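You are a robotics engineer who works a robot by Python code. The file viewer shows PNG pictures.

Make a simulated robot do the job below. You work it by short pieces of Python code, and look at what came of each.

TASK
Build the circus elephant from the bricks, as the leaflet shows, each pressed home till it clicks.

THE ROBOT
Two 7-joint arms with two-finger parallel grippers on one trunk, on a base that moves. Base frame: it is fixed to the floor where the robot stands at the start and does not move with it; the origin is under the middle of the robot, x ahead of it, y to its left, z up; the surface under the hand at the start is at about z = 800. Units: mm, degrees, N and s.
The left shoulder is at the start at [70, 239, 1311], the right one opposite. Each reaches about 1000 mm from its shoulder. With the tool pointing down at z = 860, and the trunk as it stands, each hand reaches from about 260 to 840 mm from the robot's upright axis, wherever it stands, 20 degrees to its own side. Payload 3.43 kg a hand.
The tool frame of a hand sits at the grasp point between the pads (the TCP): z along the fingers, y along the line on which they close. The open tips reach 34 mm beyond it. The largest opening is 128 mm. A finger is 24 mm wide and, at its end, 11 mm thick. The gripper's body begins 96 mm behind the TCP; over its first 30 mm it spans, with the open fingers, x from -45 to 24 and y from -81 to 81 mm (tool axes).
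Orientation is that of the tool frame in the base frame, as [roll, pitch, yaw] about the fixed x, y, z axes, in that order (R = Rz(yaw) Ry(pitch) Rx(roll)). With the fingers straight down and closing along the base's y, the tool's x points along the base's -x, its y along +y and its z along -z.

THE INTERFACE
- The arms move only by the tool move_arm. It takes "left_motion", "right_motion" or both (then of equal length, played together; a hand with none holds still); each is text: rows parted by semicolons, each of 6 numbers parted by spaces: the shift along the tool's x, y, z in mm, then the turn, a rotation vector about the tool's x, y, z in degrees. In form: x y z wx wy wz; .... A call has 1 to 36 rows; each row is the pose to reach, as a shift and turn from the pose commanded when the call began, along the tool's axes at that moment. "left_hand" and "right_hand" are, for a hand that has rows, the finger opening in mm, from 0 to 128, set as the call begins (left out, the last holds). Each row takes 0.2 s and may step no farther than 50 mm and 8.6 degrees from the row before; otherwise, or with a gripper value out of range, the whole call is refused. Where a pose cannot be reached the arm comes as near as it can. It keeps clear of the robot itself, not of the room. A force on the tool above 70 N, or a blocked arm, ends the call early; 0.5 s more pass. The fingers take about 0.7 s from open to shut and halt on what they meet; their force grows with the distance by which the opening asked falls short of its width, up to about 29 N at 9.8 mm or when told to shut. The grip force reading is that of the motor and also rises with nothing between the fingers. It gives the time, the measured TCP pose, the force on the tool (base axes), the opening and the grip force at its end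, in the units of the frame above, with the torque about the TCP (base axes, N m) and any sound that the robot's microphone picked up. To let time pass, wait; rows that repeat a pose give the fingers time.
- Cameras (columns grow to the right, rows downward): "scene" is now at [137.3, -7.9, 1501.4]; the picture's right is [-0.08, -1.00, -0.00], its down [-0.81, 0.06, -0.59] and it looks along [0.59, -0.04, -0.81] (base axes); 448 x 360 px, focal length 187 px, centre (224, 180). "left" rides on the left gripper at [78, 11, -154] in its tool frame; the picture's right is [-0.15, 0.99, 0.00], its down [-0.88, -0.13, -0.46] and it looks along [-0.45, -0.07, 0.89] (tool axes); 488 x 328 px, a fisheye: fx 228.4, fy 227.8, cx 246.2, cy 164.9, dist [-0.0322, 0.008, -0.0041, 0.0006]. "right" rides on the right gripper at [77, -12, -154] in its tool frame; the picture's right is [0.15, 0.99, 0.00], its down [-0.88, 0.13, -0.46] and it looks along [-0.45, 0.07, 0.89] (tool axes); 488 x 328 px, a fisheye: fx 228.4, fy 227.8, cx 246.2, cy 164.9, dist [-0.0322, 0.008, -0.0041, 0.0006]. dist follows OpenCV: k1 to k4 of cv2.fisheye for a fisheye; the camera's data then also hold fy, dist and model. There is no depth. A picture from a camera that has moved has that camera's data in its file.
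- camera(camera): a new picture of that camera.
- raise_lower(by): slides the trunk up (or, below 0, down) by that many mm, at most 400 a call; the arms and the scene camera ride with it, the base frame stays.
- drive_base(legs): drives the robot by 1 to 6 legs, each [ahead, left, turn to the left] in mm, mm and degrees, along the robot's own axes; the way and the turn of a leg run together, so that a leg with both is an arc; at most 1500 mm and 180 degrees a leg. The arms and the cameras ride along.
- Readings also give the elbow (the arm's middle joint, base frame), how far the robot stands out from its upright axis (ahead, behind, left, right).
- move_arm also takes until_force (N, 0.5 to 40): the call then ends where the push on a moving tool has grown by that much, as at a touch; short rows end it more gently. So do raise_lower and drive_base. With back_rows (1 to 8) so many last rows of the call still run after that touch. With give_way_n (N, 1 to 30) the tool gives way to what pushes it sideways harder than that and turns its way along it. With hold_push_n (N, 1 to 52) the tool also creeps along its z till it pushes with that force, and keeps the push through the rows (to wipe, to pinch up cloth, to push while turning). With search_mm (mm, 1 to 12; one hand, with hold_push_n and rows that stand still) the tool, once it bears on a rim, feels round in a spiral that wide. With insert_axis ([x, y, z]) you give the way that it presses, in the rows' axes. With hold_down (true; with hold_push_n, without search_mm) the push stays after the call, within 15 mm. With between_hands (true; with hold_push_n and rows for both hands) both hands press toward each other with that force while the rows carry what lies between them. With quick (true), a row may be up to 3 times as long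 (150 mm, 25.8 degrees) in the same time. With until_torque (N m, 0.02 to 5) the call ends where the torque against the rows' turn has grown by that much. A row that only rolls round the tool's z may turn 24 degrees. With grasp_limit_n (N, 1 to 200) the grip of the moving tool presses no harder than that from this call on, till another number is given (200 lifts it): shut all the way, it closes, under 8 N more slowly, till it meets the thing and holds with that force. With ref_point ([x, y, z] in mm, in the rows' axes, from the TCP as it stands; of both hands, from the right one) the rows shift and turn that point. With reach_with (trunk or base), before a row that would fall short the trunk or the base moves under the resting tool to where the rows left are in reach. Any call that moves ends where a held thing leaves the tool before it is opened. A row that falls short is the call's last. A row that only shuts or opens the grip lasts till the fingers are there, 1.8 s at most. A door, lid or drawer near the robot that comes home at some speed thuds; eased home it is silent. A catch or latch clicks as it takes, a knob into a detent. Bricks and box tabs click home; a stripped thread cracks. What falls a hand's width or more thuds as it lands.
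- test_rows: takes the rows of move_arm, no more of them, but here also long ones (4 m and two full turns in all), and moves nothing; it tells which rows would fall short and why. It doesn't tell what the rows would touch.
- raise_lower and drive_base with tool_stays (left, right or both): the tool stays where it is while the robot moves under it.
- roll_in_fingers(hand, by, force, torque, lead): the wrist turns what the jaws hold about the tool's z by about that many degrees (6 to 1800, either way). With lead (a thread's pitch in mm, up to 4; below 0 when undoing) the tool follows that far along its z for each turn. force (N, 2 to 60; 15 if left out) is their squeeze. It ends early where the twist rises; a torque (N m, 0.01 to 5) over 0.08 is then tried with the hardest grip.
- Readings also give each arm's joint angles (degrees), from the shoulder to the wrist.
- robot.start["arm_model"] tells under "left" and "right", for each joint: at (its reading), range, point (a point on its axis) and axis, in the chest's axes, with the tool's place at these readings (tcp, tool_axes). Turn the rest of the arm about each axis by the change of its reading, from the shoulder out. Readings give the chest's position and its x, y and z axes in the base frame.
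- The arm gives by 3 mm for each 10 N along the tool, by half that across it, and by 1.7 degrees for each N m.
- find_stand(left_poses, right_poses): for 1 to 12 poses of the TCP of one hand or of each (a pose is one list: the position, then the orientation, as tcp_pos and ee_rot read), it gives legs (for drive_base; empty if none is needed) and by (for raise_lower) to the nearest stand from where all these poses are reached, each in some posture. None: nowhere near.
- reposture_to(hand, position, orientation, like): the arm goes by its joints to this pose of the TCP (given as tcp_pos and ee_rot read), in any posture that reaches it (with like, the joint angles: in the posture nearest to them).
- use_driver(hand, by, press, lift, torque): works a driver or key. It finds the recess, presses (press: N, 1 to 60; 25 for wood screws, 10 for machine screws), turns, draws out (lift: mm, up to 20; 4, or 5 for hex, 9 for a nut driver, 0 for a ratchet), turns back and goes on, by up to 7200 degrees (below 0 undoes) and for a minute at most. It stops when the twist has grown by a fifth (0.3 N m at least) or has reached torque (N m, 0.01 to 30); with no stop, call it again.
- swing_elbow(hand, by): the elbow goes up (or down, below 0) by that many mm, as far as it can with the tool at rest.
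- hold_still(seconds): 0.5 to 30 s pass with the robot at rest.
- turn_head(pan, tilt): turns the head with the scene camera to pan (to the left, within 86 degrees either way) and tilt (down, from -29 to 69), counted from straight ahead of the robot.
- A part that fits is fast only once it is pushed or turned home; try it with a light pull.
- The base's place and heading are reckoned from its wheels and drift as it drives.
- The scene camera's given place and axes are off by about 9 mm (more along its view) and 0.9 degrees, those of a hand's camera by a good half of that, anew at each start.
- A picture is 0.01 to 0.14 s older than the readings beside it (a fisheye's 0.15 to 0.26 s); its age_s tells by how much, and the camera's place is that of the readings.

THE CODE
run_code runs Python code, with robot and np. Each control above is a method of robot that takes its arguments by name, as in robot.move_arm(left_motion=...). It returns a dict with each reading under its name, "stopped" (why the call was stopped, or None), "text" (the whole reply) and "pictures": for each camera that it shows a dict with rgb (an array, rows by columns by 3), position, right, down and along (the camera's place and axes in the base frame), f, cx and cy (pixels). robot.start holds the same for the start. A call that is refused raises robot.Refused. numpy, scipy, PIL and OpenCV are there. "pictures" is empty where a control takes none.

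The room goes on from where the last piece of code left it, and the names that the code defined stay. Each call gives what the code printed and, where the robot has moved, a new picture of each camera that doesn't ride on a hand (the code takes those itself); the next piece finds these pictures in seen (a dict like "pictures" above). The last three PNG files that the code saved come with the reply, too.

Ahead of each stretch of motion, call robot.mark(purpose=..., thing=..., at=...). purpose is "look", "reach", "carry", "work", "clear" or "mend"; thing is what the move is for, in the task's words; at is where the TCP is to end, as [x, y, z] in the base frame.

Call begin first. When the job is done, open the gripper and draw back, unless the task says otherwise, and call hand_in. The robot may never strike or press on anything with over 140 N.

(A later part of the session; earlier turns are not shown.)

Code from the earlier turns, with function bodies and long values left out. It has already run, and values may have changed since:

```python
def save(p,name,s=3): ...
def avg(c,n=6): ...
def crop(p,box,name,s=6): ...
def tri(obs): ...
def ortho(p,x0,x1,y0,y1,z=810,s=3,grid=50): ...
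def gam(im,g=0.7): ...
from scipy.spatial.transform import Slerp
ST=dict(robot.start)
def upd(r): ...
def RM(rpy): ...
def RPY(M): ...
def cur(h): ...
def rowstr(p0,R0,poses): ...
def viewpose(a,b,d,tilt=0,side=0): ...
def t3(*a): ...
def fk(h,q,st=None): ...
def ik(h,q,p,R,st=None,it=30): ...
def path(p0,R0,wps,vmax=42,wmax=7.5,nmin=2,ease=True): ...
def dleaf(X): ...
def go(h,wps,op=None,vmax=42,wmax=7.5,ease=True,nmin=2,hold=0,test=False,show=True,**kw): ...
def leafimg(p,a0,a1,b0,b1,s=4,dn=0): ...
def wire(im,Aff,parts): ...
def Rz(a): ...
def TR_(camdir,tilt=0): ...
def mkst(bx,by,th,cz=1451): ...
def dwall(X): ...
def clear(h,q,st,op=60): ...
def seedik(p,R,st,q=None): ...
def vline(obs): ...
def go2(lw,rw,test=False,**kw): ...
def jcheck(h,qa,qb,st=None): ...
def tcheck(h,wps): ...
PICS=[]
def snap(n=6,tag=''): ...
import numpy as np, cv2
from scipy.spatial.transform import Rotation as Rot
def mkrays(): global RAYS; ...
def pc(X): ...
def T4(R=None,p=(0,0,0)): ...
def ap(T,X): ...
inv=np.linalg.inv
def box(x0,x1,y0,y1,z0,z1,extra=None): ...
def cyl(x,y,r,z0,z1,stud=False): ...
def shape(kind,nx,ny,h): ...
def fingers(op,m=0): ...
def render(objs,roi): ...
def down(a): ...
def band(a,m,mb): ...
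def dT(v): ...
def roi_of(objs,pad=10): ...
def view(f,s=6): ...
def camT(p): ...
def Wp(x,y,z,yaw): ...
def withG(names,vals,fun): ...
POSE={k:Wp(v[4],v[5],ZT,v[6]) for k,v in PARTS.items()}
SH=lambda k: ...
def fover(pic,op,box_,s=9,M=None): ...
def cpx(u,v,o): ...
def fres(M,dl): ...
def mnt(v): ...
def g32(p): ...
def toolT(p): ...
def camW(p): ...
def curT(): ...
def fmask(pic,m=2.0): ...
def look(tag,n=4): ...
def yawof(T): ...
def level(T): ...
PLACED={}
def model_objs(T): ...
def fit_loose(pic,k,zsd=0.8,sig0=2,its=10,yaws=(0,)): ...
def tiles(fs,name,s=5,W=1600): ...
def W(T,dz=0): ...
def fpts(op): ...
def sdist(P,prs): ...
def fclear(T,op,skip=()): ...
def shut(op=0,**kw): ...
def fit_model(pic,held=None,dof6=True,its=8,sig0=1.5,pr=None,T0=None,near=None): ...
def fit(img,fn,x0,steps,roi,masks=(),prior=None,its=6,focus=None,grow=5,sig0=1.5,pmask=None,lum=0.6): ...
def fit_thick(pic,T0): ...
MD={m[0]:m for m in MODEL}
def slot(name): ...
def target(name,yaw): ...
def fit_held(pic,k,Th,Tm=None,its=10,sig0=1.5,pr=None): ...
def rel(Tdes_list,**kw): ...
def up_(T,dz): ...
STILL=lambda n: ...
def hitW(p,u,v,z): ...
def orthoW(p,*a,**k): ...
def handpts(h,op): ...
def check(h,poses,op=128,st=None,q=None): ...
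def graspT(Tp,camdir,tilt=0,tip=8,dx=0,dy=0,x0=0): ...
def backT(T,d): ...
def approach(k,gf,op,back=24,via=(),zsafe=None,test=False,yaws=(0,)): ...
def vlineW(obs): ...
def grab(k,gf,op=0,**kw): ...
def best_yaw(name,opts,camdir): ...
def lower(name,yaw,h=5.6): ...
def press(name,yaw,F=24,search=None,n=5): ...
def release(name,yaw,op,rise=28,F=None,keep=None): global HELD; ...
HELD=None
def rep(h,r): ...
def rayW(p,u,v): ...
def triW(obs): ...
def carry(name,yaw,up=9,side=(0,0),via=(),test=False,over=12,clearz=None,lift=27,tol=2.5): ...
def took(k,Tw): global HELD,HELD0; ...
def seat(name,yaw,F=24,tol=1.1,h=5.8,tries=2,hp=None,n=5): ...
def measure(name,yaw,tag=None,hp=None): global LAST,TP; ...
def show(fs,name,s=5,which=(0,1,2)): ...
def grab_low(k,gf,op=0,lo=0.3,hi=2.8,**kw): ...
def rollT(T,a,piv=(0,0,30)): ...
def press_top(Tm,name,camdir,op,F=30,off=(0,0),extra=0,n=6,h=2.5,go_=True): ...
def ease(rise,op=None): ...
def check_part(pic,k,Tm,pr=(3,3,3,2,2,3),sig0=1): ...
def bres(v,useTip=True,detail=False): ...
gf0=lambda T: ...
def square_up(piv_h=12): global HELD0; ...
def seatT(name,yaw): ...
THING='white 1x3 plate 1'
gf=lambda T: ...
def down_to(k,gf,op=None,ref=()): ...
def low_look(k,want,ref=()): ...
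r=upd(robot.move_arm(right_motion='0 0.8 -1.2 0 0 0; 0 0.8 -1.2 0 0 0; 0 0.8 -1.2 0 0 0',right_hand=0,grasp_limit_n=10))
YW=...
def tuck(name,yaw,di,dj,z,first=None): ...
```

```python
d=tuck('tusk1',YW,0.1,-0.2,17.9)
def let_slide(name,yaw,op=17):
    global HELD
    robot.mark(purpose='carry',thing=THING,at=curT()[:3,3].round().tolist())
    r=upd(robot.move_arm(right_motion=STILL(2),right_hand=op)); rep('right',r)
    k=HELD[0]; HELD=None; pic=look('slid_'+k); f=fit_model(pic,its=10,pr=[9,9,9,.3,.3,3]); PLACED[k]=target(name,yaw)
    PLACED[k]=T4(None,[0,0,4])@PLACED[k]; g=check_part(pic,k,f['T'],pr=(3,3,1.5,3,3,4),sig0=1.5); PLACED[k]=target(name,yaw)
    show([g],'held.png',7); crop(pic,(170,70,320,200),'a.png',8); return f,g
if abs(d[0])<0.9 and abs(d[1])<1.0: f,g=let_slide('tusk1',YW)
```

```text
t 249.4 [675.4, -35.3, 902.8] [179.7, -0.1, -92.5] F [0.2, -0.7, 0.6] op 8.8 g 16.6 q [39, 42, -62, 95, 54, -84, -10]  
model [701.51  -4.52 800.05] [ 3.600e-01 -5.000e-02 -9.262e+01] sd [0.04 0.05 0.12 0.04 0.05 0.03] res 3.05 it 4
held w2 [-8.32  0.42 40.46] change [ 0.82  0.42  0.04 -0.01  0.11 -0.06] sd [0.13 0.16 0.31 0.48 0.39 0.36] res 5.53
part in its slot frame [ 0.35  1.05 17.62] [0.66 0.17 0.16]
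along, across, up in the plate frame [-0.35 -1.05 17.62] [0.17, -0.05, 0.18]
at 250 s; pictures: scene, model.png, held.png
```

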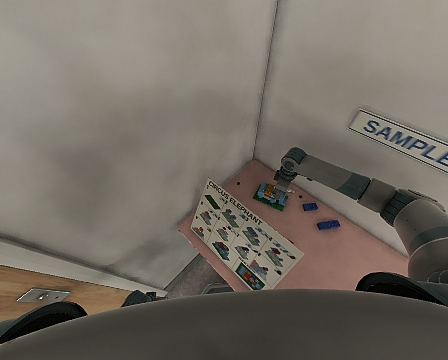

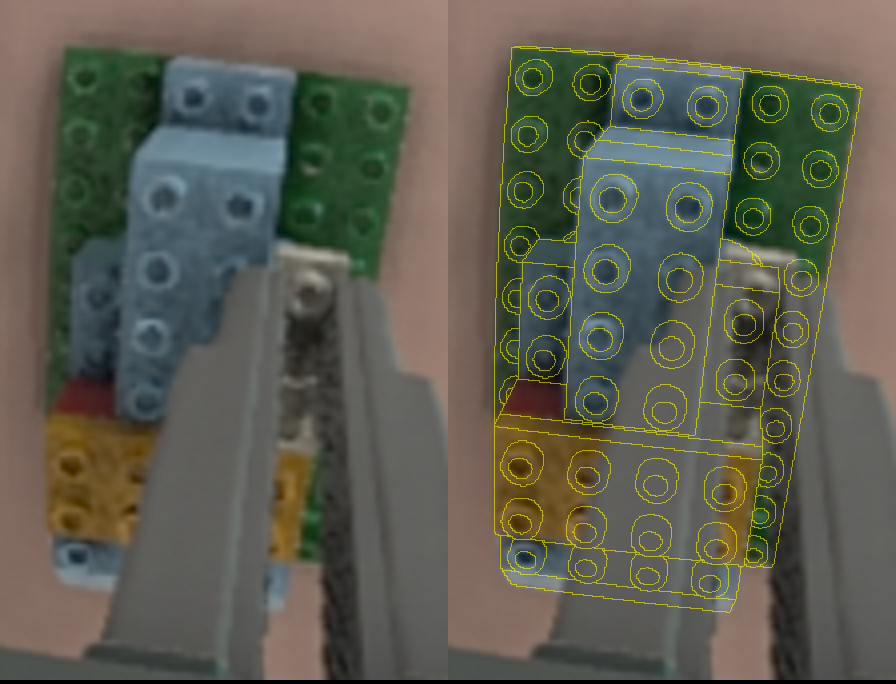

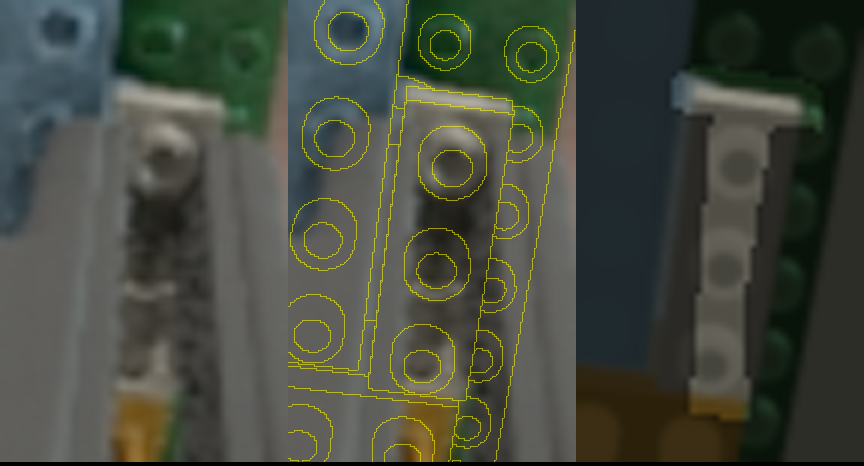

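```python
f,g=let_slide('tusk1',YW)
```

```text
t 250.7 [675.3, -35.3, 902.8] [179.7, -0.1, -92.4] F [0.2, -0.2, 0.2] op 16.8 g 0.0 q [39, 42, -62, 95, 54, -84, -10]  {'right_mean force': [-0.17, 0.37, 0.1]}
model [701.47  -4.49 799.7 ] [ 4.100e-01 -8.000e-02 -9.255e+01] sd [0.05 0.05 0.1  0.05 0.05 0.03] res 4.29 it 3
w2 off its seat [-0.57  0.96 -1.07 -2.6   1.61  2.23] sd [0.2  0.1  0.46 0.73 0.62 0.21] res 5.45
at 251 s; pictures: scene, held.png, a.png
```

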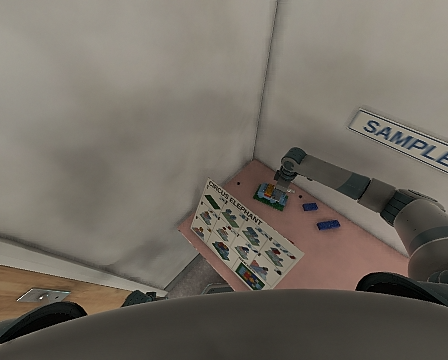

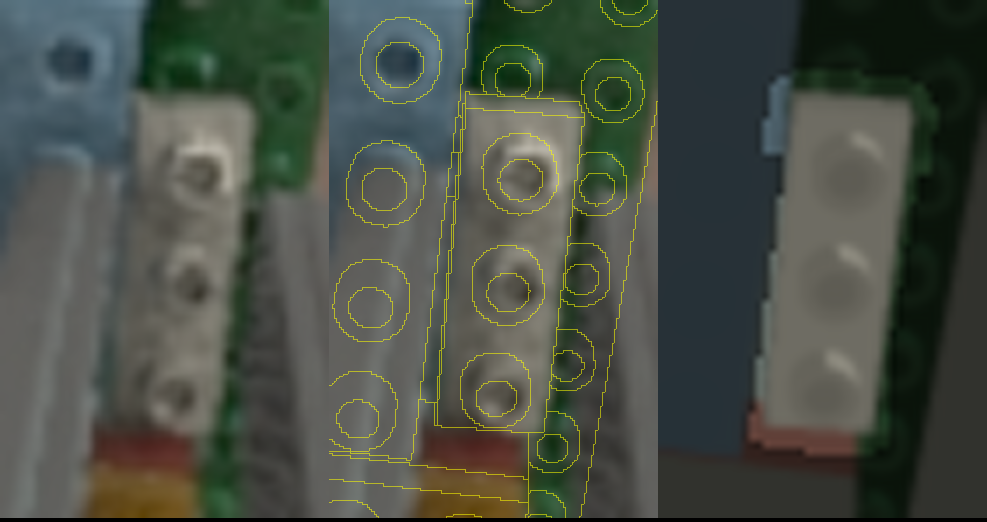

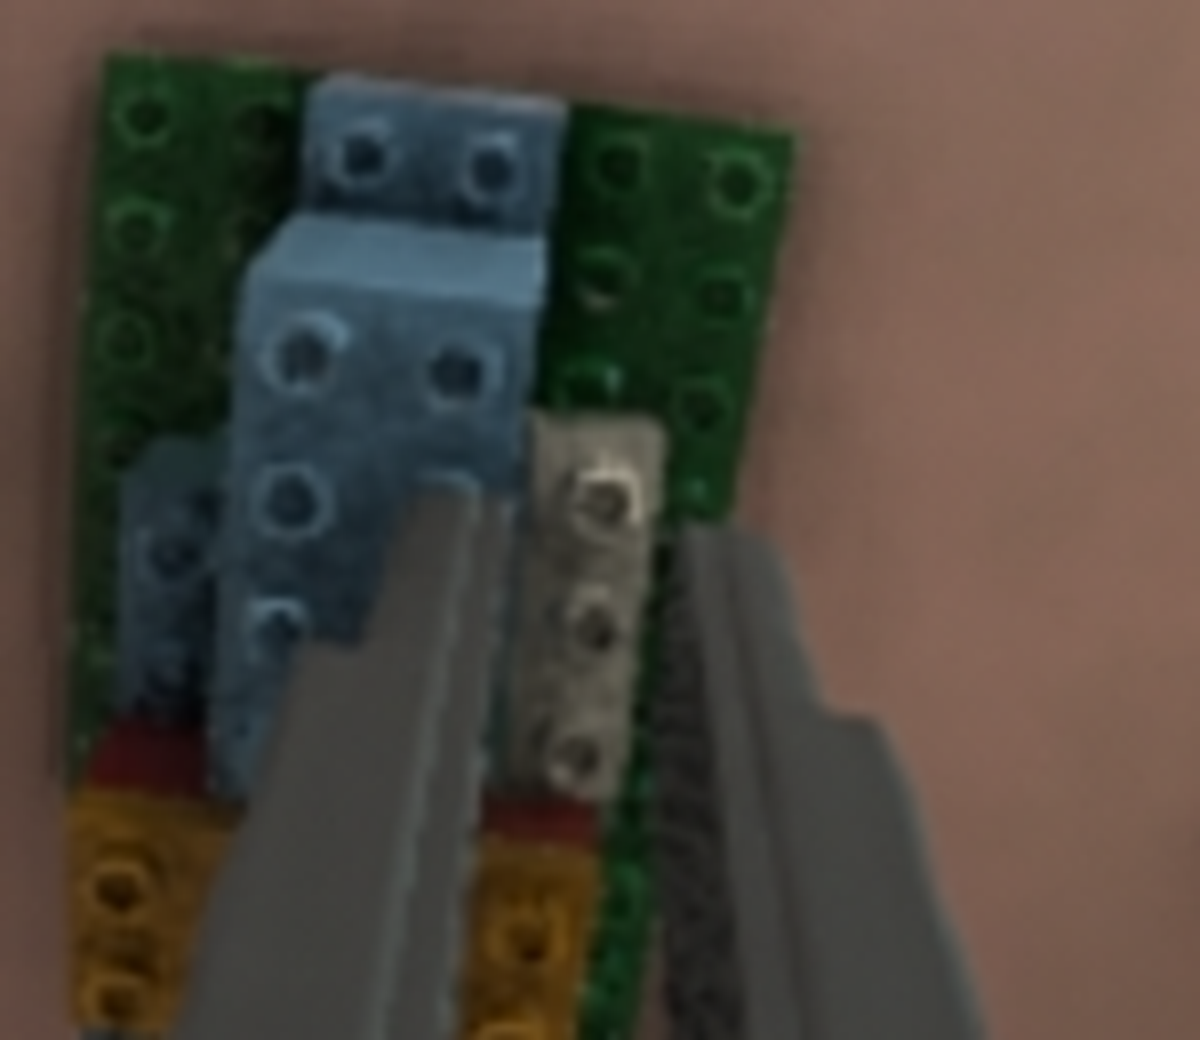

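```python
pic=PICS[-1]; Tm=f['T']; keepP=PLACED['w2'].copy(); gs=[]
for ro in (0,-8,-16):
    PLACED['w2']=T4(None,[0,-1,3.5])@keepP@T4(Rot.from_euler('x',ro,degrees=True).as_matrix())
    g=check_part(pic,'w2',Tm,pr=(3,3,2,10,5,4),sig0=0.8); T=inv(keepP)@PLACED['w2']@dT(g['x']); print('  ->',T[:3,3].round(2),RPY(T[:3,:3]).round(1)); gs.append(g)
PLACED['w2']=keepP; tiles(gs,'a.png',10)
```

```text
w2 off its seat [  0.2   -0.62  -2.12 -12.84  -1.45   1.9 ] sd [0.18 0.1  0.4  0.72 0.5  0.21] res 5.06
  -> [0.2  0.38 1.38] [-12.9  -1.2   2. ]
w2 off its seat [ 0.53 -0.27 -2.67 -7.12 -3.15  1.61] sd [0.15 0.1  0.33 0.56 0.46 0.21] res 4.65
  -> [0.53 0.36 0.89] [-15.2  -2.8   2.2]
w2 off its seat [ 0.58  0.16 -2.85  0.86 -3.28  1.37] sd [0.17 0.16 0.35 0.58 0.44 0.23] res 4.65
  -> [0.58 0.37 0.71] [-15.2  -2.8   2.2]
at 251 s; pictures: a.png
```

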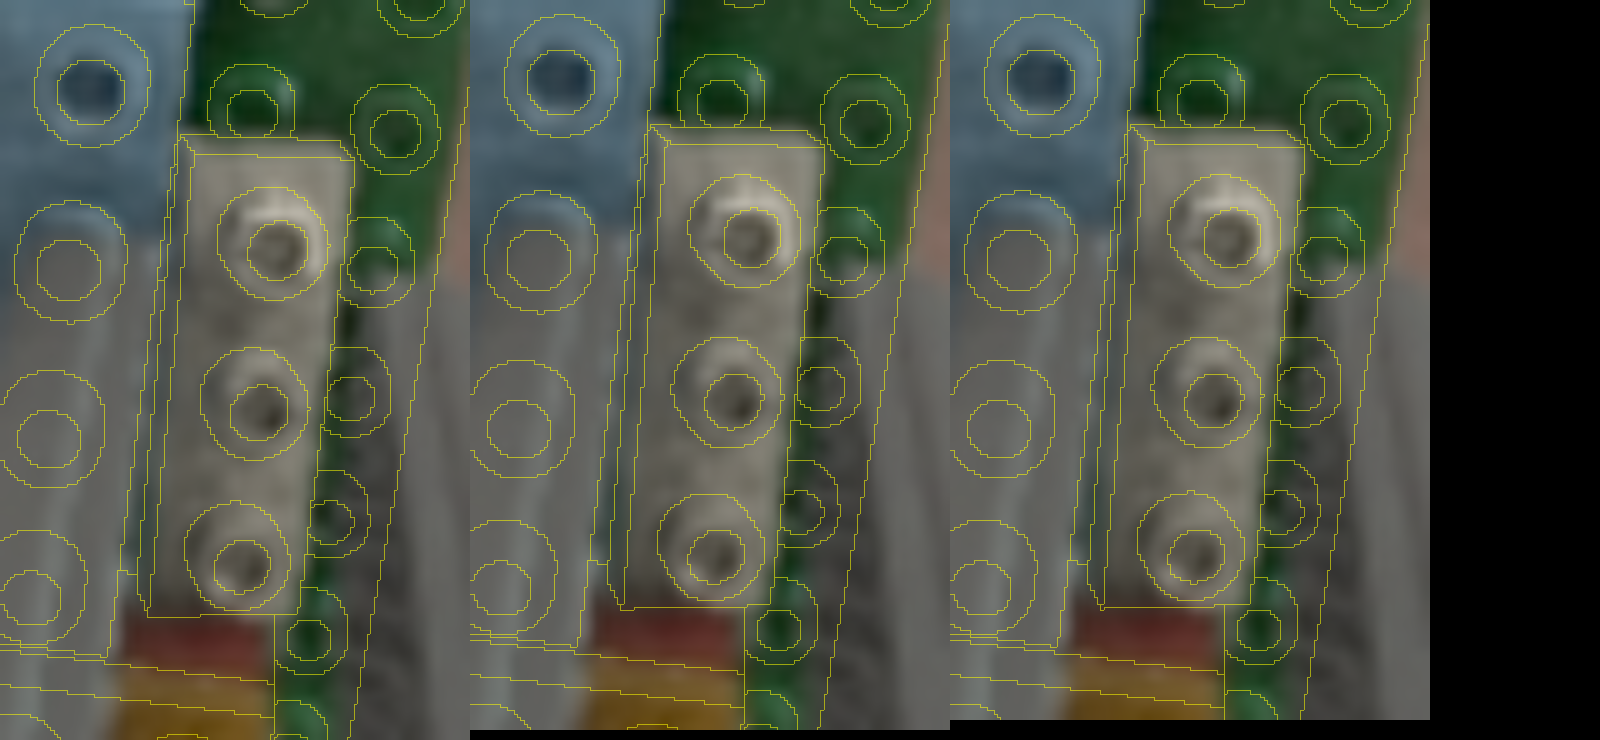

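```python
TP=level(Tm); CD=(yawof(TP))%360
def tipT(i,j,z,Tm_=None,cd=None):
    Tm_=TP if Tm_ is None else Tm_; return T4(TR_(yawof(Tm_) if cd is None else cd),ap(Tm_,[(i-5)*16,(j-3)*16,z])+[0,0,34])
ZB=6.4+38.4   # top of the body bricks
T0=curT(); Ta=tipT(6.15,3,ZB-4); Tb=tipT(6.15,3,ZB+28); print(fclear(Ta,74),fclear(Tb,74))
robot.mark(purpose='work',thing=THING,at=Ta[:3,3].round().tolist())
Tm1=up_(T0,4); Tm2=Tb.copy(); Tm2[:2,3]=(T0[:2,3]+Tb[:2,3])/2
r=rel([Tm1,Tm2,Tb,up_(Tb,-2),up_(Ta,20),up_(Ta,9),up_(Ta,2),Ta],right_hand=76)
pic=look('straddle'); f=fit_model(pic,its=10,pr=[9,9,9,.3,.3,3]); TP=level(f['T']); c=ap(inv(f['T'])@curT(),[0,0,34]); print('tips i, across, over body',(c[0]/16+5).round(2),c[1].round(2),(c[2]-ZB).round(2))
crop(pic,(170,70,320,200),'a.png',8)
```

```text
{'m_bodyL': 6.4, 'm_w2': 6.4, 'm_bodyR': 6.4, 'm_red4': 9.3} {'m_ypl': 9.6, 'm_red4': 12.8, 'm_w2': 19.4, 'm_head': 24.0}
t 253.3 [701.0, -21.4, 875.8] [-179.8, 0.3, -92.4] F [-0.1, -0.4, 0.2] op 76.5 g 0.1 q [40, 38, -62, 86, 53, -80, -15]  
model [700.84  -3.3  800.2 ] [ 2.800e-01 -7.000e-02 -9.275e+01] sd [0.03 0.03 0.05 0.03 0.03 0.02] res 3.94 it 4
tips i, across, over body 6.12 1.15 -3.33
at 254 s; pictures: scene, a.png
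```

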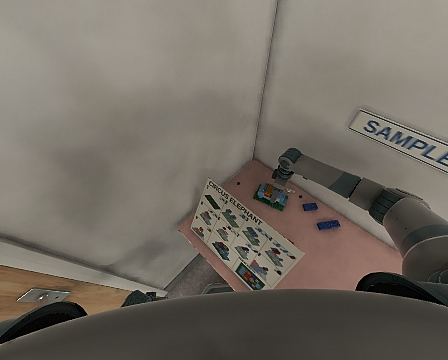

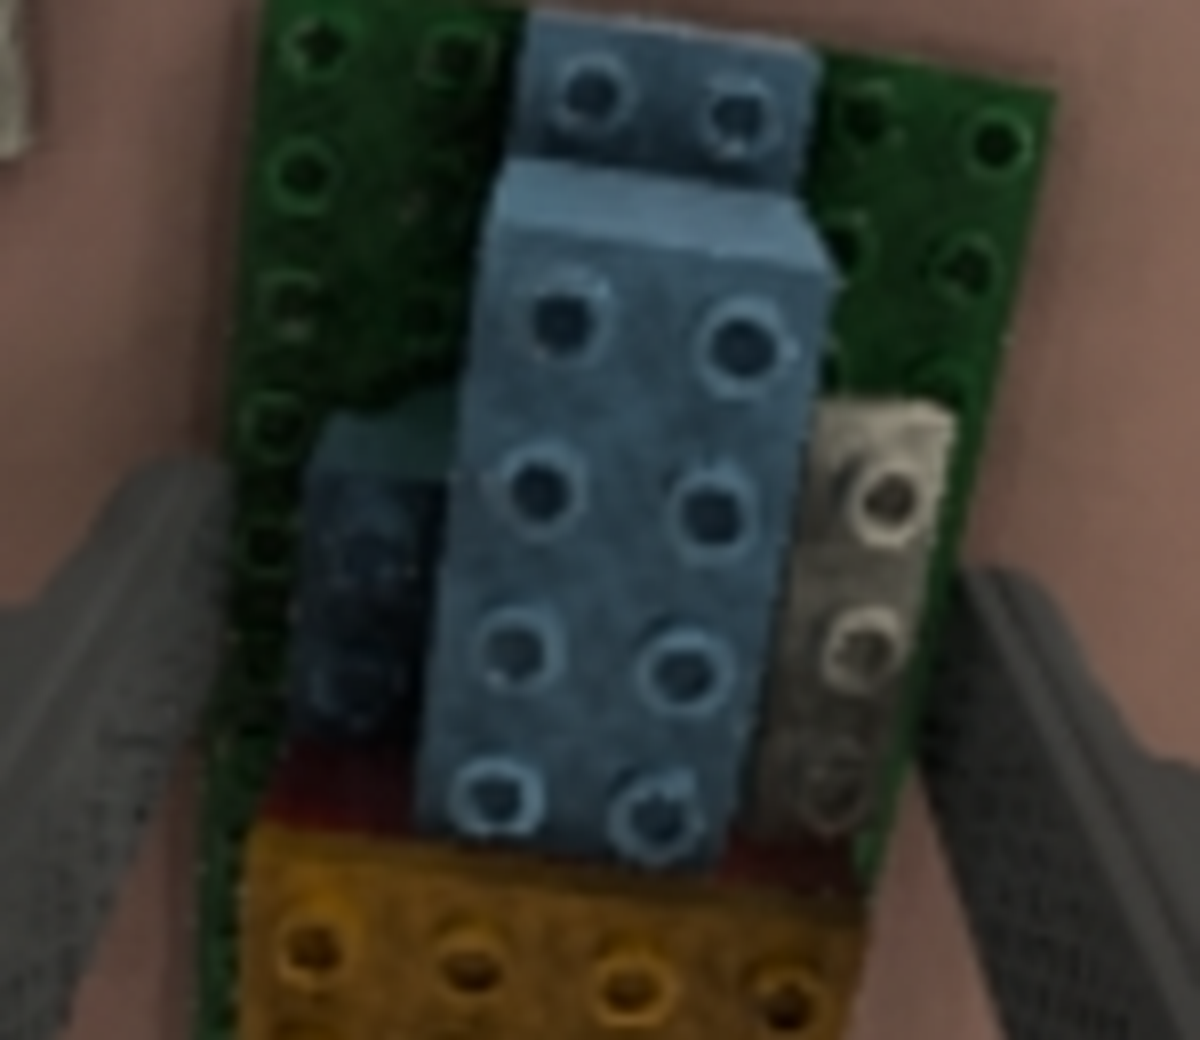

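```python
import inspect
print(MD)
print(PLACED.keys() if isinstance(PLACED,dict) else PLACED)
print(curT())
```

```text
{'leg1': ('leg1', 'round', 1, 3, 1, 3, 0, 3), 'leg2': ('leg2', 'round', 1, 3, 3, 5, 0, 3), 'leg3': ('leg3', 'round', 5, 7, 1, 3, 0, 3), 'leg4': ('leg4', 'round', 5, 7, 3, 5, 0, 3), 'body1': ('body1', 'box', 1, 7, 1, 3, 3, 3), 'body2': ('body2', 'box', 1, 7, 3, 5, 3, 3), 'tip': ('tip', 'box', 8, 10, 2, 4, 0, 3), 'trunk': ('trunk', 'box', 8, 9, 2, 4, 3, 3), 'rump': ('rump', 'slope-', 1, 3, 1, 5, 6, 3), 'red4': ('red4', 'box', 3, 5, 1, 5, 6, 3), 'yplate': ('yplate', 'box', 3, 5, 1, 5, 9, 1), 'head': ('head', 'box', 5, 9, 2, 4, 6, 3), 'red2': ('red2', 'box', 3, 5, 2, 4, 10, 3), 'tusk1': ('tusk1', 'box', 5, 8, 1, 2, 6, 1), 'tusk2': ('tusk2', 'box', 5, 8, 4, 5, 6, 1), 'brow': ('brow', 'slope+', 7, 9, 2, 4, 9, 3), 'ears': ('ears', 'box', 5, 7, 0, 6, 9, 3), 'eye1': ('eye1', 'round', 7, 8, 2, 3, 12, 1), 'eye2': ('eye2', 'round', 7, 8, 3, 4, 12, 1), 'hat': ('hat', 'round', 5, 7, 2, 4, 12, 3)}
dict_keys(['legA', 'legC', 'legB', 'legD', 'b22', 'bodyR', 'bodyL', 'b12', 'rump', 'red4', 'ypl', 'head', 'w2'])
[[-4.18750797e-02 -9.99115978e-01  3.70684759e-03  7.00800000e+02]
 [-9.99109134e-01  4.18936595e-02  5.08516582e-03 -2.14000000e+01]
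 [-5.23596383e-03 -3.49060357e-03 -9.99980200e-01  8.75700000e+02]
 [ 0.00000000e+00  0.00000000e+00  0.00000000e+00  1.00000000e+00]]
at 254 s; pictures: none, as the robot has not moved
```

```python
p=robot.camera(camera='right')['pictures']['right']
save(p,'now_r.png',3)
print(p['rgb'].shape)
```

```text
(328, 488, 3)
at 254 s; pictures: now_r.png
```

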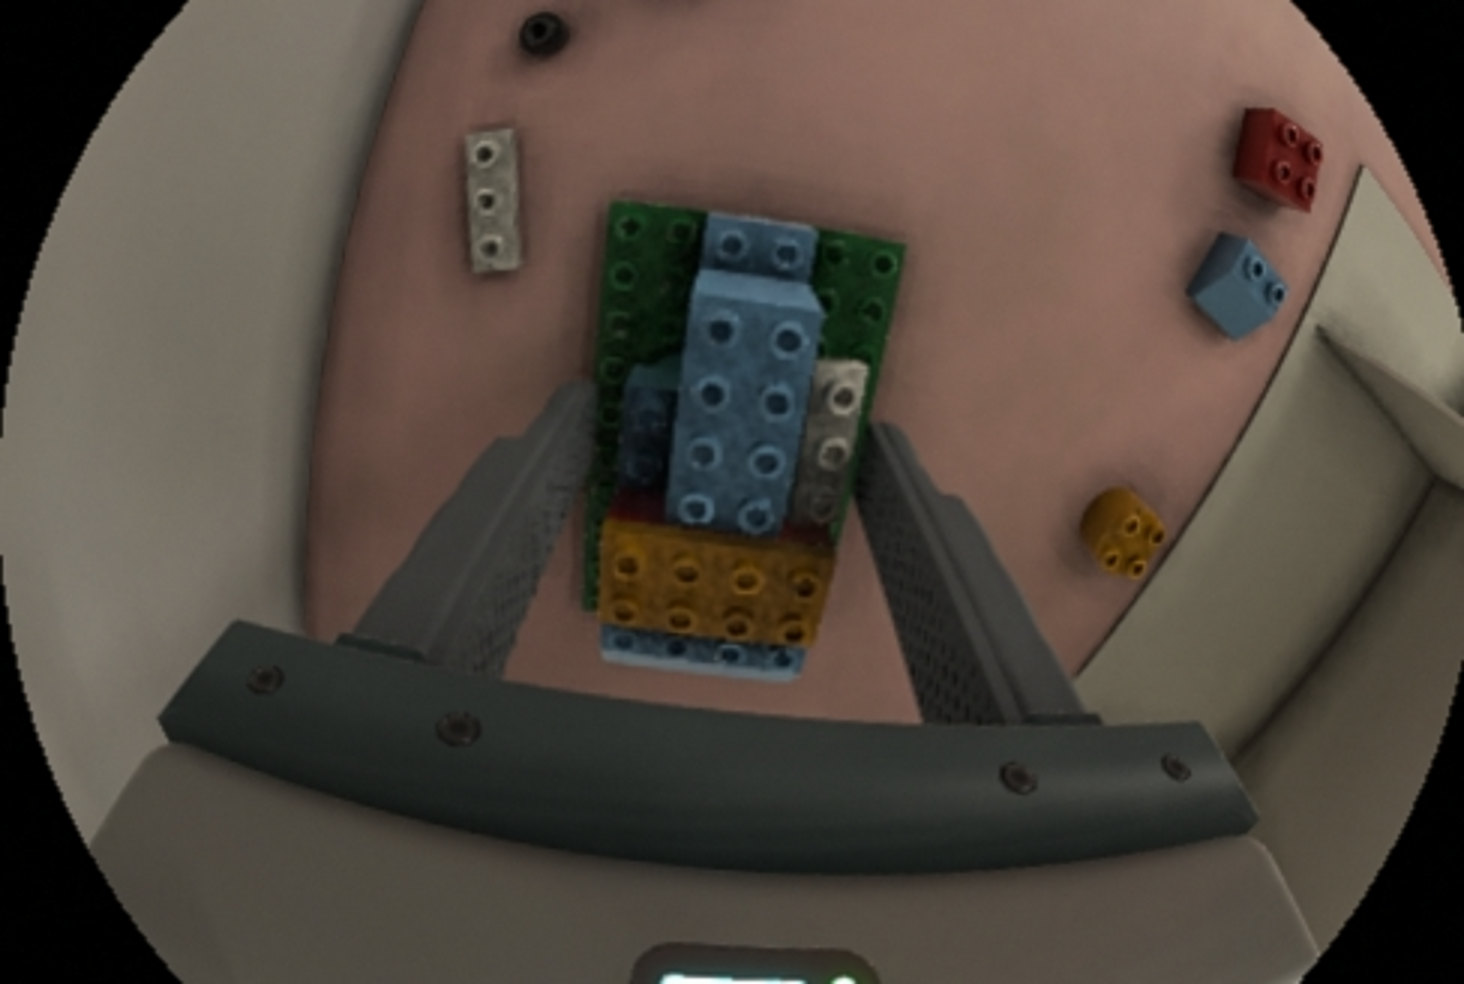

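```python
THING='white tusk'
robot.mark(purpose='mend',thing=THING,at=curT()[:3,3].round().tolist())
r=shut(56,grasp_limit_n=10)
pic=look('pinch1'); f=fit_model(pic,its=10,pr=[9,9,9,.3,.3,3])
sv=PLACED['w2'].copy(); PLACED['w2']=T4(None,[0,0,4])@sv
g=check_part(pic,'w2',f['T'],pr=(3,3,1.5,3,3,4),sig0=1.5); PLACED['w2']=sv
show([g],'held.png',7); crop(pic,(170,70,320,200),'a.png',8); print(ST['right_opening'],ST['right_mean force'])
```

```text
t 259.0 [700.7, -21.6, 875.8] [180.0, 0.2, -92.5] F [0.0, 0.0, -0.1] op 63.1 g 8.3 q [40, 38, -62, 86, 53, -80, -15]  {'right_mean force': [0.06, 0.3, -0.13]}
model [701.63  -3.41 800.03] [  0.31  -0.16 -92.55] sd [0.03 0.04 0.05 0.03 0.03 0.02] res 3.55 it 3
w2 off its seat [ 0.22  0.06 -4.38 -2.2   1.   -0.87] sd [0.16 0.17 0.37 0.85 0.47 0.26] res 4.48
63.1 [0.31, 0.03, -0.18]
at 261 s; pictures: scene, held.png, a.png
```

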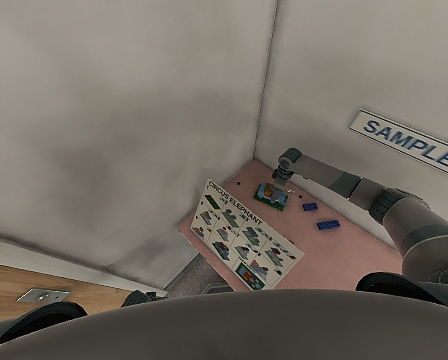

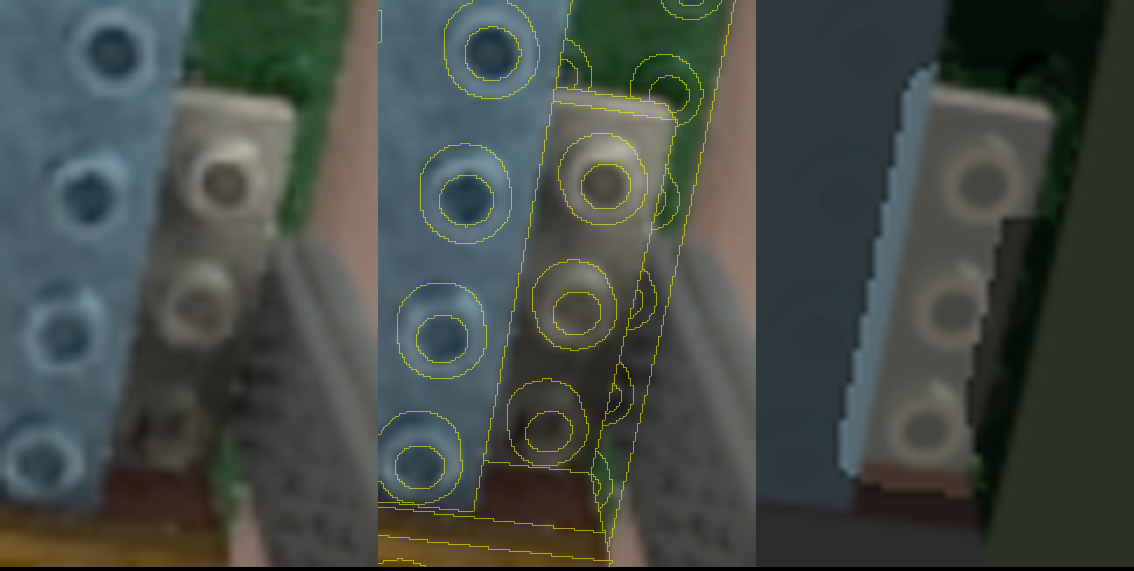

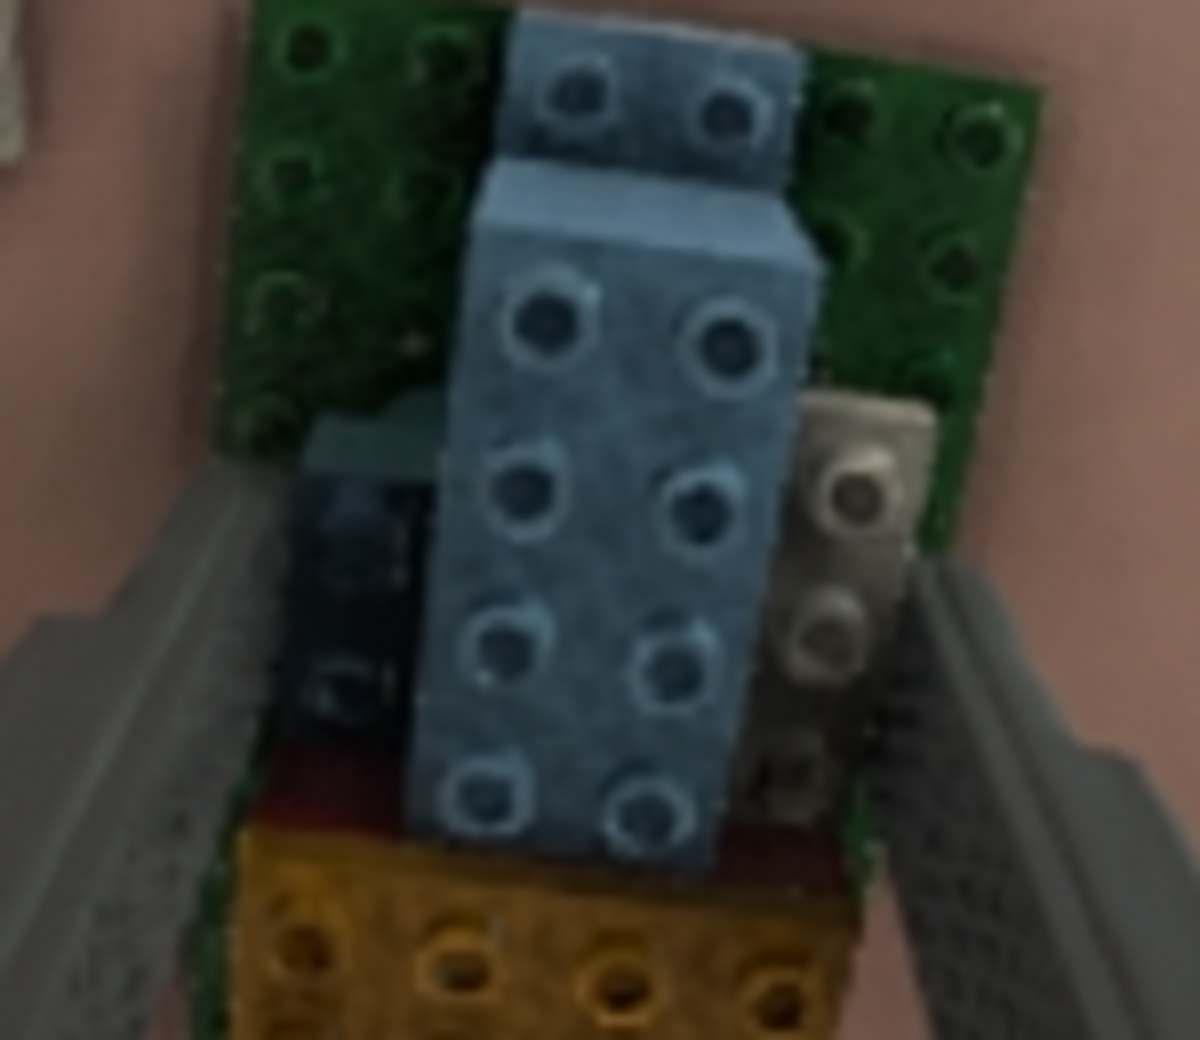

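```python
TP=level(f['T'])
Tt=tipT(6.05,3,ZB+17); T0=curT(); print((Tt-T0)[:3,3])
robot.mark(purpose='reach',thing=THING,at=Tt[:3,3].round().tolist())
Tm_=T0.copy(); Tm_[:3,3]=(T0[:3,3]+Tt[:3,3])/2
r=rel([T0,Tm_,Tt,Tt],right_hand=70,grasp_limit_n=200)
pic=look('over_t1'); f=fit_model(pic,its=10,pr=[9,9,9,.3,.3,3]); TP=level(f['T'])
tp=ap(inv(f['T']),ap(curT(),[0,0,34])); print('tips i,j,z',tp[0]/16+5,tp[1],tp[2]-ZB)
g=check_part(pic,'w2',f['T'],pr=(3,3,1.5,3,3,4),sig0=1.5)
show([g],'held.png',7); crop(pic,(170,70,320,200),'a.png',8)
```

```text
[ 0.18354854  1.40387012 20.03042601]
t 263.2 [701.9, -23.4, 896.2] [180.0, 0.2, -92.5] F [0.5, -0.5, 0.7] op 69.9 g 0.1 q [41, 39, -62, 88, 54, -82, -14]  
model [702.77  -6.02 800.73] [  0.37  -0.11 -92.58] sd [0.04 0.04 0.05 0.04 0.03 0.02] res 3.77 it 5
tips i,j,z 6.087742679028312 0.30452401125728557 16.740157406531196
w2 off its seat [ 0.19  0.61 -0.11  0.78  0.47 -0.41] sd [0.14 0.14 0.38 0.71 0.51 0.23] res 4.87
at 264 s; pictures: scene, held.png, a.png
```

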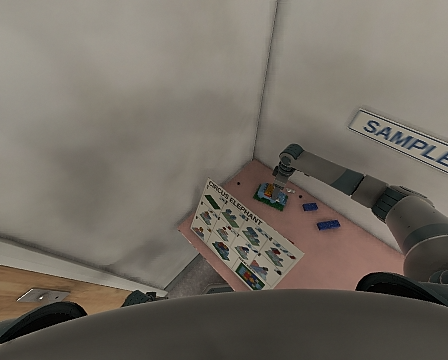

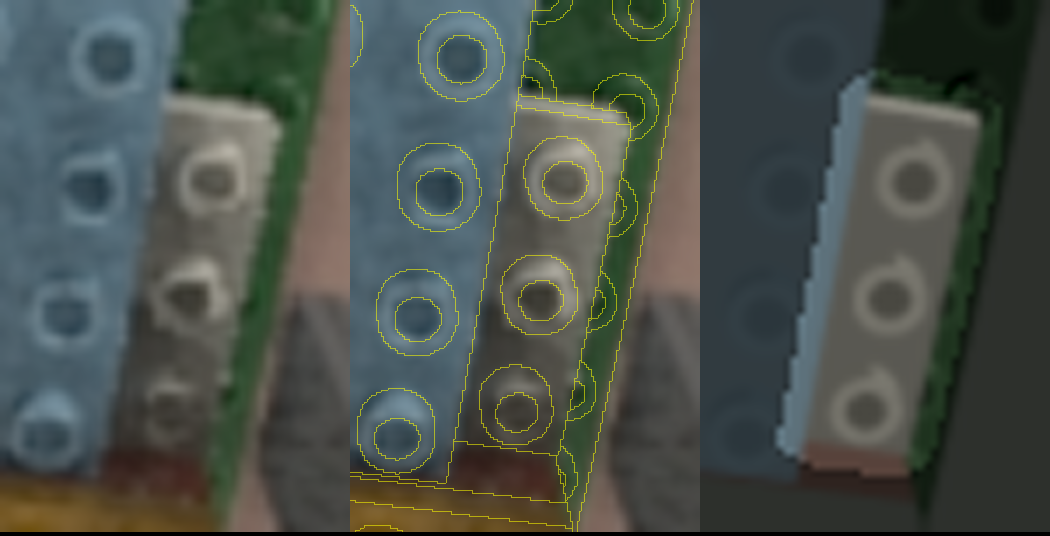

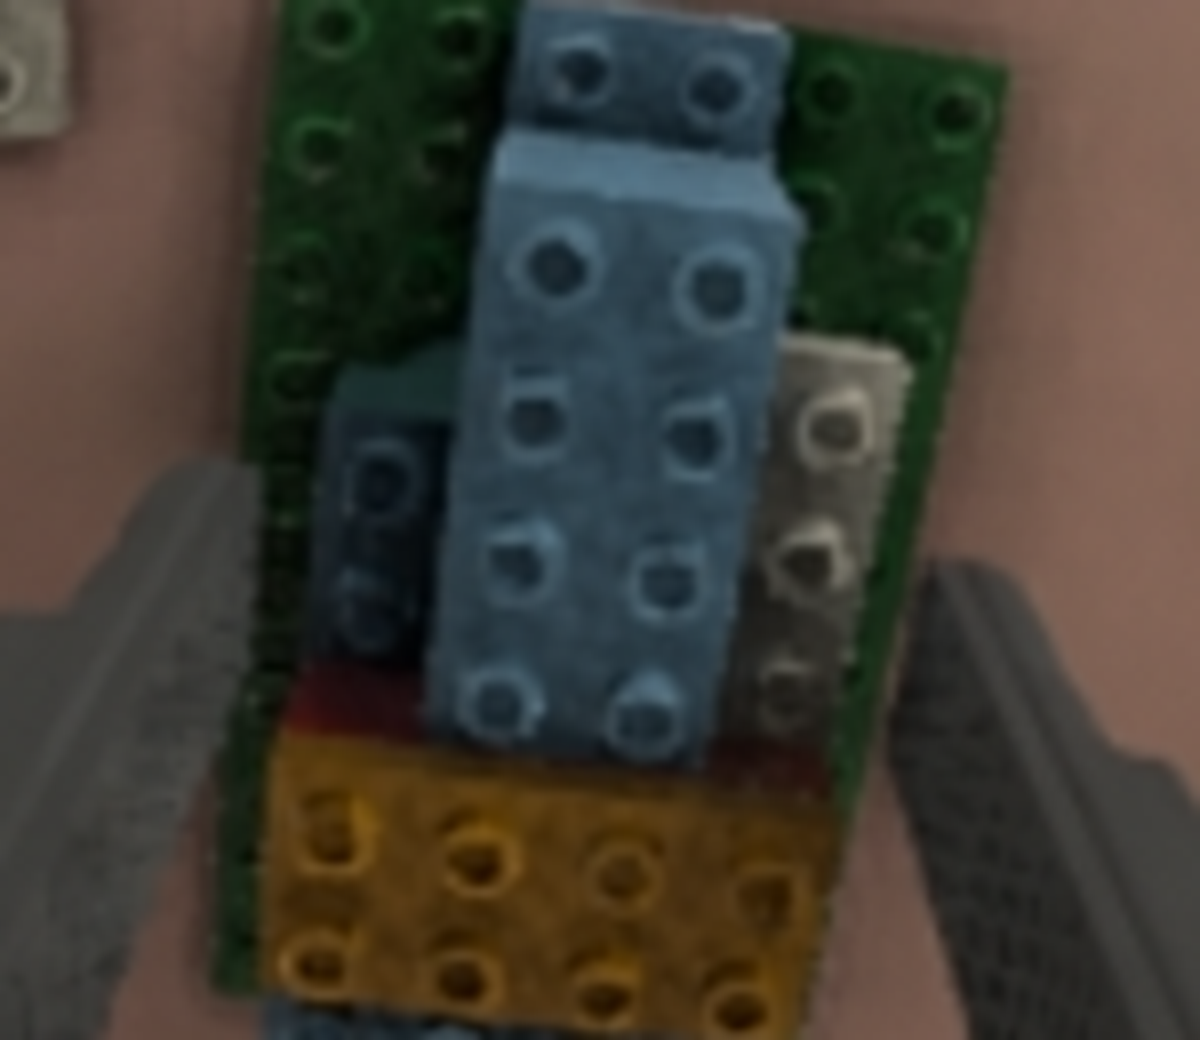

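```python
Tt=tipT(6.05,3,ZB+11)
robot.mark(purpose='work',thing=THING,at=Tt[:3,3].round().tolist())
r=shut(35.5)
if np.linalg.norm(r['right_wrist_force'])<4:
    r=upd(robot.move_arm(right_motion=STILL(6),hold_push_n=22)); rep('right',r)
    print('over flush',(curT()[:3,3]-Tt[:3,3]).round(2)); print(r['text'])
```

```text
t 264.2 [701.7, -23.2, 896.3] [-179.7, -0.2, -92.6] F [0.4, -0.3, 0.0] op 35.3 g 0.0 q [41, 39, -62, 88, 54, -83, -14]  {'right_mean force': [-0.11, 0.15, -0.16]}
t 265.6 [701.7, -22.2, 890.0] [179.4, 0.0, -92.6] F [-1.5, -3.3, 22.5] op 35.5 g 0.7 q [41, 38, -62, 86, 54, -82, -15]  {'right_mean force': [-0.51, -2.23, 13.24], 'heard': 'click'}
over flush [-0.32  0.6  -0.53]
time_s: 265.6
left_tcp_pos: [43.2, 252.1, 680.2]
left_ee_rot: [-179.8, -0.1, -148.7]
left_wrist_force: [0.5, -0.8, -0.4]
left_mean force: [-0.06, -0.24, 0.13]
left_wrist_torque: [-0.03, 0.01, 0.03]
left_opening: 128.0
left_grip_force: 0.1
left_joint angles: [-28.9, 28.5, -24.3, 100.5, 12.1, -62.5, 29.6]
left_elbow: [-240.2, 239.9, 1099.8]
right_tcp_pos: [701.7, -22.2, 890.0]
right_ee_rot: [179.4, 0.0, -92.6]
right_wrist_force: [-1.5, -3.3, 22.5]
right_mean force: [-0.51, -2.23, 13.24]
right_wrist_torque: [-0.07, 0.55, 0.05]
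right_opening: 35.5
right_grip_force: 0.7
right_joint angles: [40.8, 38.0, -61.6, 86.1, 54.0, -82.2, -15.0]
right_elbow: [580.1, -329.4, 1191.5]
right joints allow a turn about the tool's z of: [250.0, -170.0]
trunk travel left (down, up): [-930.0, 10.0]
robot x, y, heading: [60.8, -82.1, 31.7]
stands out: [647.0, 299.0, 516.0, 567.0]
chest position: [60.4, -83.4, 1449.7]
chest axes: [[0.8524, 0.5229, 0.0003], [-0.5229, 0.8524, -0.0004], [-0.0004, 0.0002, 1.0]]
head pan, tilt: [-4.4, 53.7]
heard: click
stops so far: 1
at 266 s; pictures: scene
```

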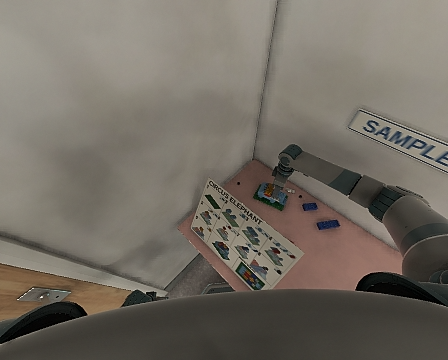

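```python
print({k:(T[:3,3].round(1).tolist(),round(float(yawof(T)),1)) for k,T in POSE.items()})
for tilt in (6,8,10,12,15):
    Tg=graspT(POSE['w1'],yawof(POSE['w1'])-90,tilt,tip=1.8,x0=3)
    ps=path(*cur('right'),[W(Tg,80),W(Tg)],vmax=30)
    print(tilt,check('right',ps,62),fclear(Tg,62))
```

```text
{'w1': ([784.6, -85.0, 799.8], -84.6), 'e1': ([772.2, -142.2, 799.8], 3.8), 'e2': ([705.7, 180.7, 799.8], -6.0), 'hat': ([536.5, 13.3, 799.8], -12.9), 'brow': ([513.1, -95.9, 799.8], 67.4), 'red2': ([502.7, -153.6, 797.5], -5.1), 'ears': ([674.2, -296.0, 799.8], -55.0), 'spare': ([730.1, -197.6, 799.8], -58.0)}
6 {'leaf': [165.0, 196.0, 168.0, 156.0], 'wall': [-18.0, 17.0, 24.0, 109.0], 'short': np.float64(0.0), 'q': [33.0, 35.0, -46.0, 71.0, 43.0, -75.0, 49.0], 'el': [544.0, -333.0, 1158.0]} {'e1': 7.1, 'w1': 8.4, 'plate': 22.0, 'm_bodyR': 32.6}
8 {'leaf': [164.0, 196.0, 166.0, 157.0], 'wall': [-14.0, 22.0, 32.0, 110.0], 'short': np.float64(0.0), 'q': [32.0, 36.0, -45.0, 73.0, 41.0, -74.0, 50.0], 'el': [540.0, -339.0, 1156.0]} {'e1': 7.0, 'w1': 8.4, 'plate': 21.7, 'm_bodyR': 31.2}
10 {'leaf': [164.0, 196.0, 164.0, 157.0], 'wall': [-10.0, 27.0, 38.0, 110.0], 'short': np.float64(0.0), 'q': [30.0, 36.0, -45.0, 75.0, 39.0, -73.0, 52.0], 'el': [535.0, -344.0, 1153.0]} {'e1': 7.0, 'w1': 8.4, 'plate': 21.4, 'm_bodyR': 29.8}
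12 {'leaf': [164.0, 196.0, 161.0, 158.0], 'wall': [-6.0, 33.0, 45.0, 110.0], 'short': np.float64(0.0), 'q': [29.0, 36.0, -45.0, 76.0, 37.0, -72.0, 53.0], 'el': [531.0, -350.0, 1150.0]} {'e1': 6.9, 'w1': 8.4, 'plate': 21.1, 'm_bodyR': 28.5}
15 {'leaf': [164.0, 195.0, 156.0, 159.0], 'wall': [-2.0, 40.0, 54.0, 111.0], 'short': np.float64(0.0), 'q': [28.0, 37.0, -45.0, 79.0, 33.0, -71.0, 56.0], 'el': [524.0, -356.0, 1146.0]} {'e1': 6.8, 'w1': 8.4, 'plate': 20.7, 'm_bodyR': 26.4}
at 266 s; pictures: none, as the robot has not moved
```

```python
for cd_ in (185.4,):
  for tilt in (8,10,12,15,18):
    Tg=graspT(POSE['w1'],cd_,tilt,tip=1.8,x0=3)
    ps=path(*cur('right'),[W(Tg,80),W(Tg)],vmax=30)
    q=np.array(ST['right_joint angles']); o=[]
    for p,R in ps:
        q,e=ik('right',q,p,R,None); o.append(np.round(clear('right',q,ST,62)[4]))
    print(tilt,o)
```

```text
8 [np.float64(57.0), np.float64(46.0), np.float64(31.0), np.float64(16.0), np.float64(4.0), np.float64(-5.0), np.float64(-11.0), np.float64(-14.0), np.float64(-14.0), np.float64(-10.0), np.float64(-4.0), np.float64(-0.0), np.float64(-0.0), np.float64(-0.0), np.float64(-0.0)]
10 [np.float64(57.0), np.float64(47.0), np.float64(32.0), np.float64(18.0), np.float64(6.0), np.float64(-2.0), np.float64(-8.0), np.float64(-10.0), np.float64(-9.0), np.float64(-6.0), np.float64(-0.0), np.float64(4.0), np.float64(4.0), np.float64(4.0), np.float64(4.0)]
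12 [np.float64(57.0), np.float64(47.0), np.float64(34.0), np.float64(19.0), np.float64(8.0), np.float64(0.0), np.float64(-4.0), np.float64(-6.0), np.float64(-6.0), np.float64(-2.0), np.float64(4.0), np.float64(9.0), np.float64(9.0), np.float64(9.0), np.float64(9.0)]
15 [np.float64(57.0), np.float64(48.0), np.float64(35.0), np.float64(22.0), np.float64(12.0), np.float64(5.0), np.float64(0.0), np.float64(-2.0), np.float64(-1.0), np.float64(3.0), np.float64(10.0), np.float64(15.0), np.float64(15.0), np.float64(15.0), np.float64(15.0)]
18 [np.float64(58.0), np.float64(49.0), np.float64(37.0), np.float64(25.0), np.float64(15.0), np.float64(9.0), np.float64(4.0), np.float64(3.0), np.float64(5.0), np.float64(9.0), np.float64(17.0), np.float64(22.0), np.float64(22.0), np.float64(22.0), np.float64(22.0)]
at 266 s; pictures: none, as the robot has not moved
```

```python
r=ease(28)
gf=lambda T:graspT(T,yawof(T)-90,15,tip=1.8,x0=3)
Tg=gf(POSE['w1']); T0=curT(); sl=Slerp([0,1],Rot.from_matrix([T0[:3,:3],Tg[:3,:3]]))
via=[(np.array([706,-50,930.]),sl(0.5).as_matrix()),(np.array([735,-78,912.]),sl(0.95).as_matrix())]
g=approach('w1',gf,62,back=24,via=via)
```

```text
t 266.8 [701.6, -21.2, 918.1] [-179.8, -0.1, -92.5] F [0.5, 0.2, 0.1] op 35.2 g 0.0 q [42, 40, -61, 91, 54, -85, -12]  
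grasp [778.7 -85.5 837.5] {'e1': 6.8, 'w1': 8.4, 'plate': 20.7, 'm_bodyR': 26.4} on the way ('m_head', 10.4) {'leaf': [148.0, 181.0, 156.0, 158.0], 'wall': [15.0, 44.0, 65.0, 104.0], 'short': np.float64(0.0), 'q': [27.0, 37.0, -44.0, 80.0, 33.0, -72.0, 56.0], 'el': [525.0, -358.0, 1144.0]}
t 270.2 [770.7, -87.7, 860.5] [179.7, 14.7, -174.9] F [-0.2, -0.3, -0.5] op 62.1 g 0.0 q [26, 39, -43, 86, 33, -76, 58]  
w1 [785.9 -85.8 800.1] yaw -84.6 moved [ 1.3 -0.8  0.3] sd [0.06 0.23 0.33 0.21] res 2.95
at 271 s; pictures: scene, c.png
```

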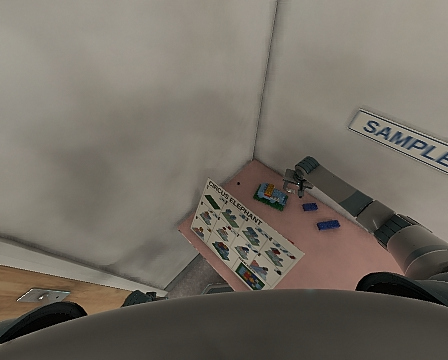

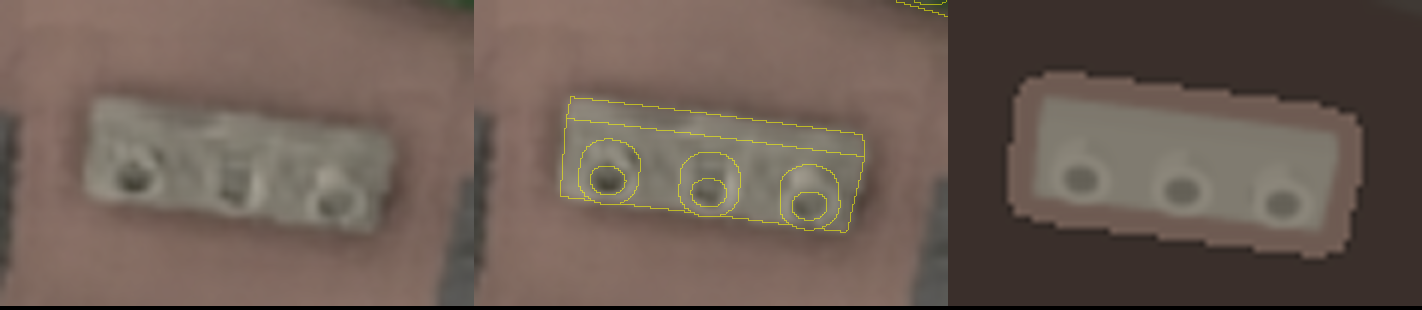

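```python
robot.mark(purpose='reach',thing=THING,at=gf(POSE['w1'])[:3,3].round().tolist())
ok=grab_low('w1',gf,op=0,lo=0.3,hi=3.0,grasp_limit_n=12); print(ok)
```

```text
t 271.7 [781.3, -86.1, 837.3] [-179.7, 15.1, -174.5] F [-0.3, -0.2, 0.4] op 62.1 g 0.1 q [27, 37, -43, 80, 32, -72, 56]  
w1 [786.7 -85.6 799.2] yaw -84.8 moved [ 0.8  0.2 -0.9] sd [0.04 0.2  0.26 0.16] res 3.34
tips over the table 1.8 part in tool [ 4.72  0.2  37.95] wanted [ 4.07  0.   37.99] F [0.18, 0.2, 0.22]
t 273.3 [781.5, -86.0, 836.9] [-179.8, 15.2, -174.5] F [0.1, 0.2, -0.8] op 47.5 g 12.0 q [27, 37, -43, 80, 32, -72, 56]  {'right_mean force': [-0.15, 0.12, 0.06]}
in hand [ 4.84  0.   37.72]
True
at 273 s; pictures: scene, c.png
```

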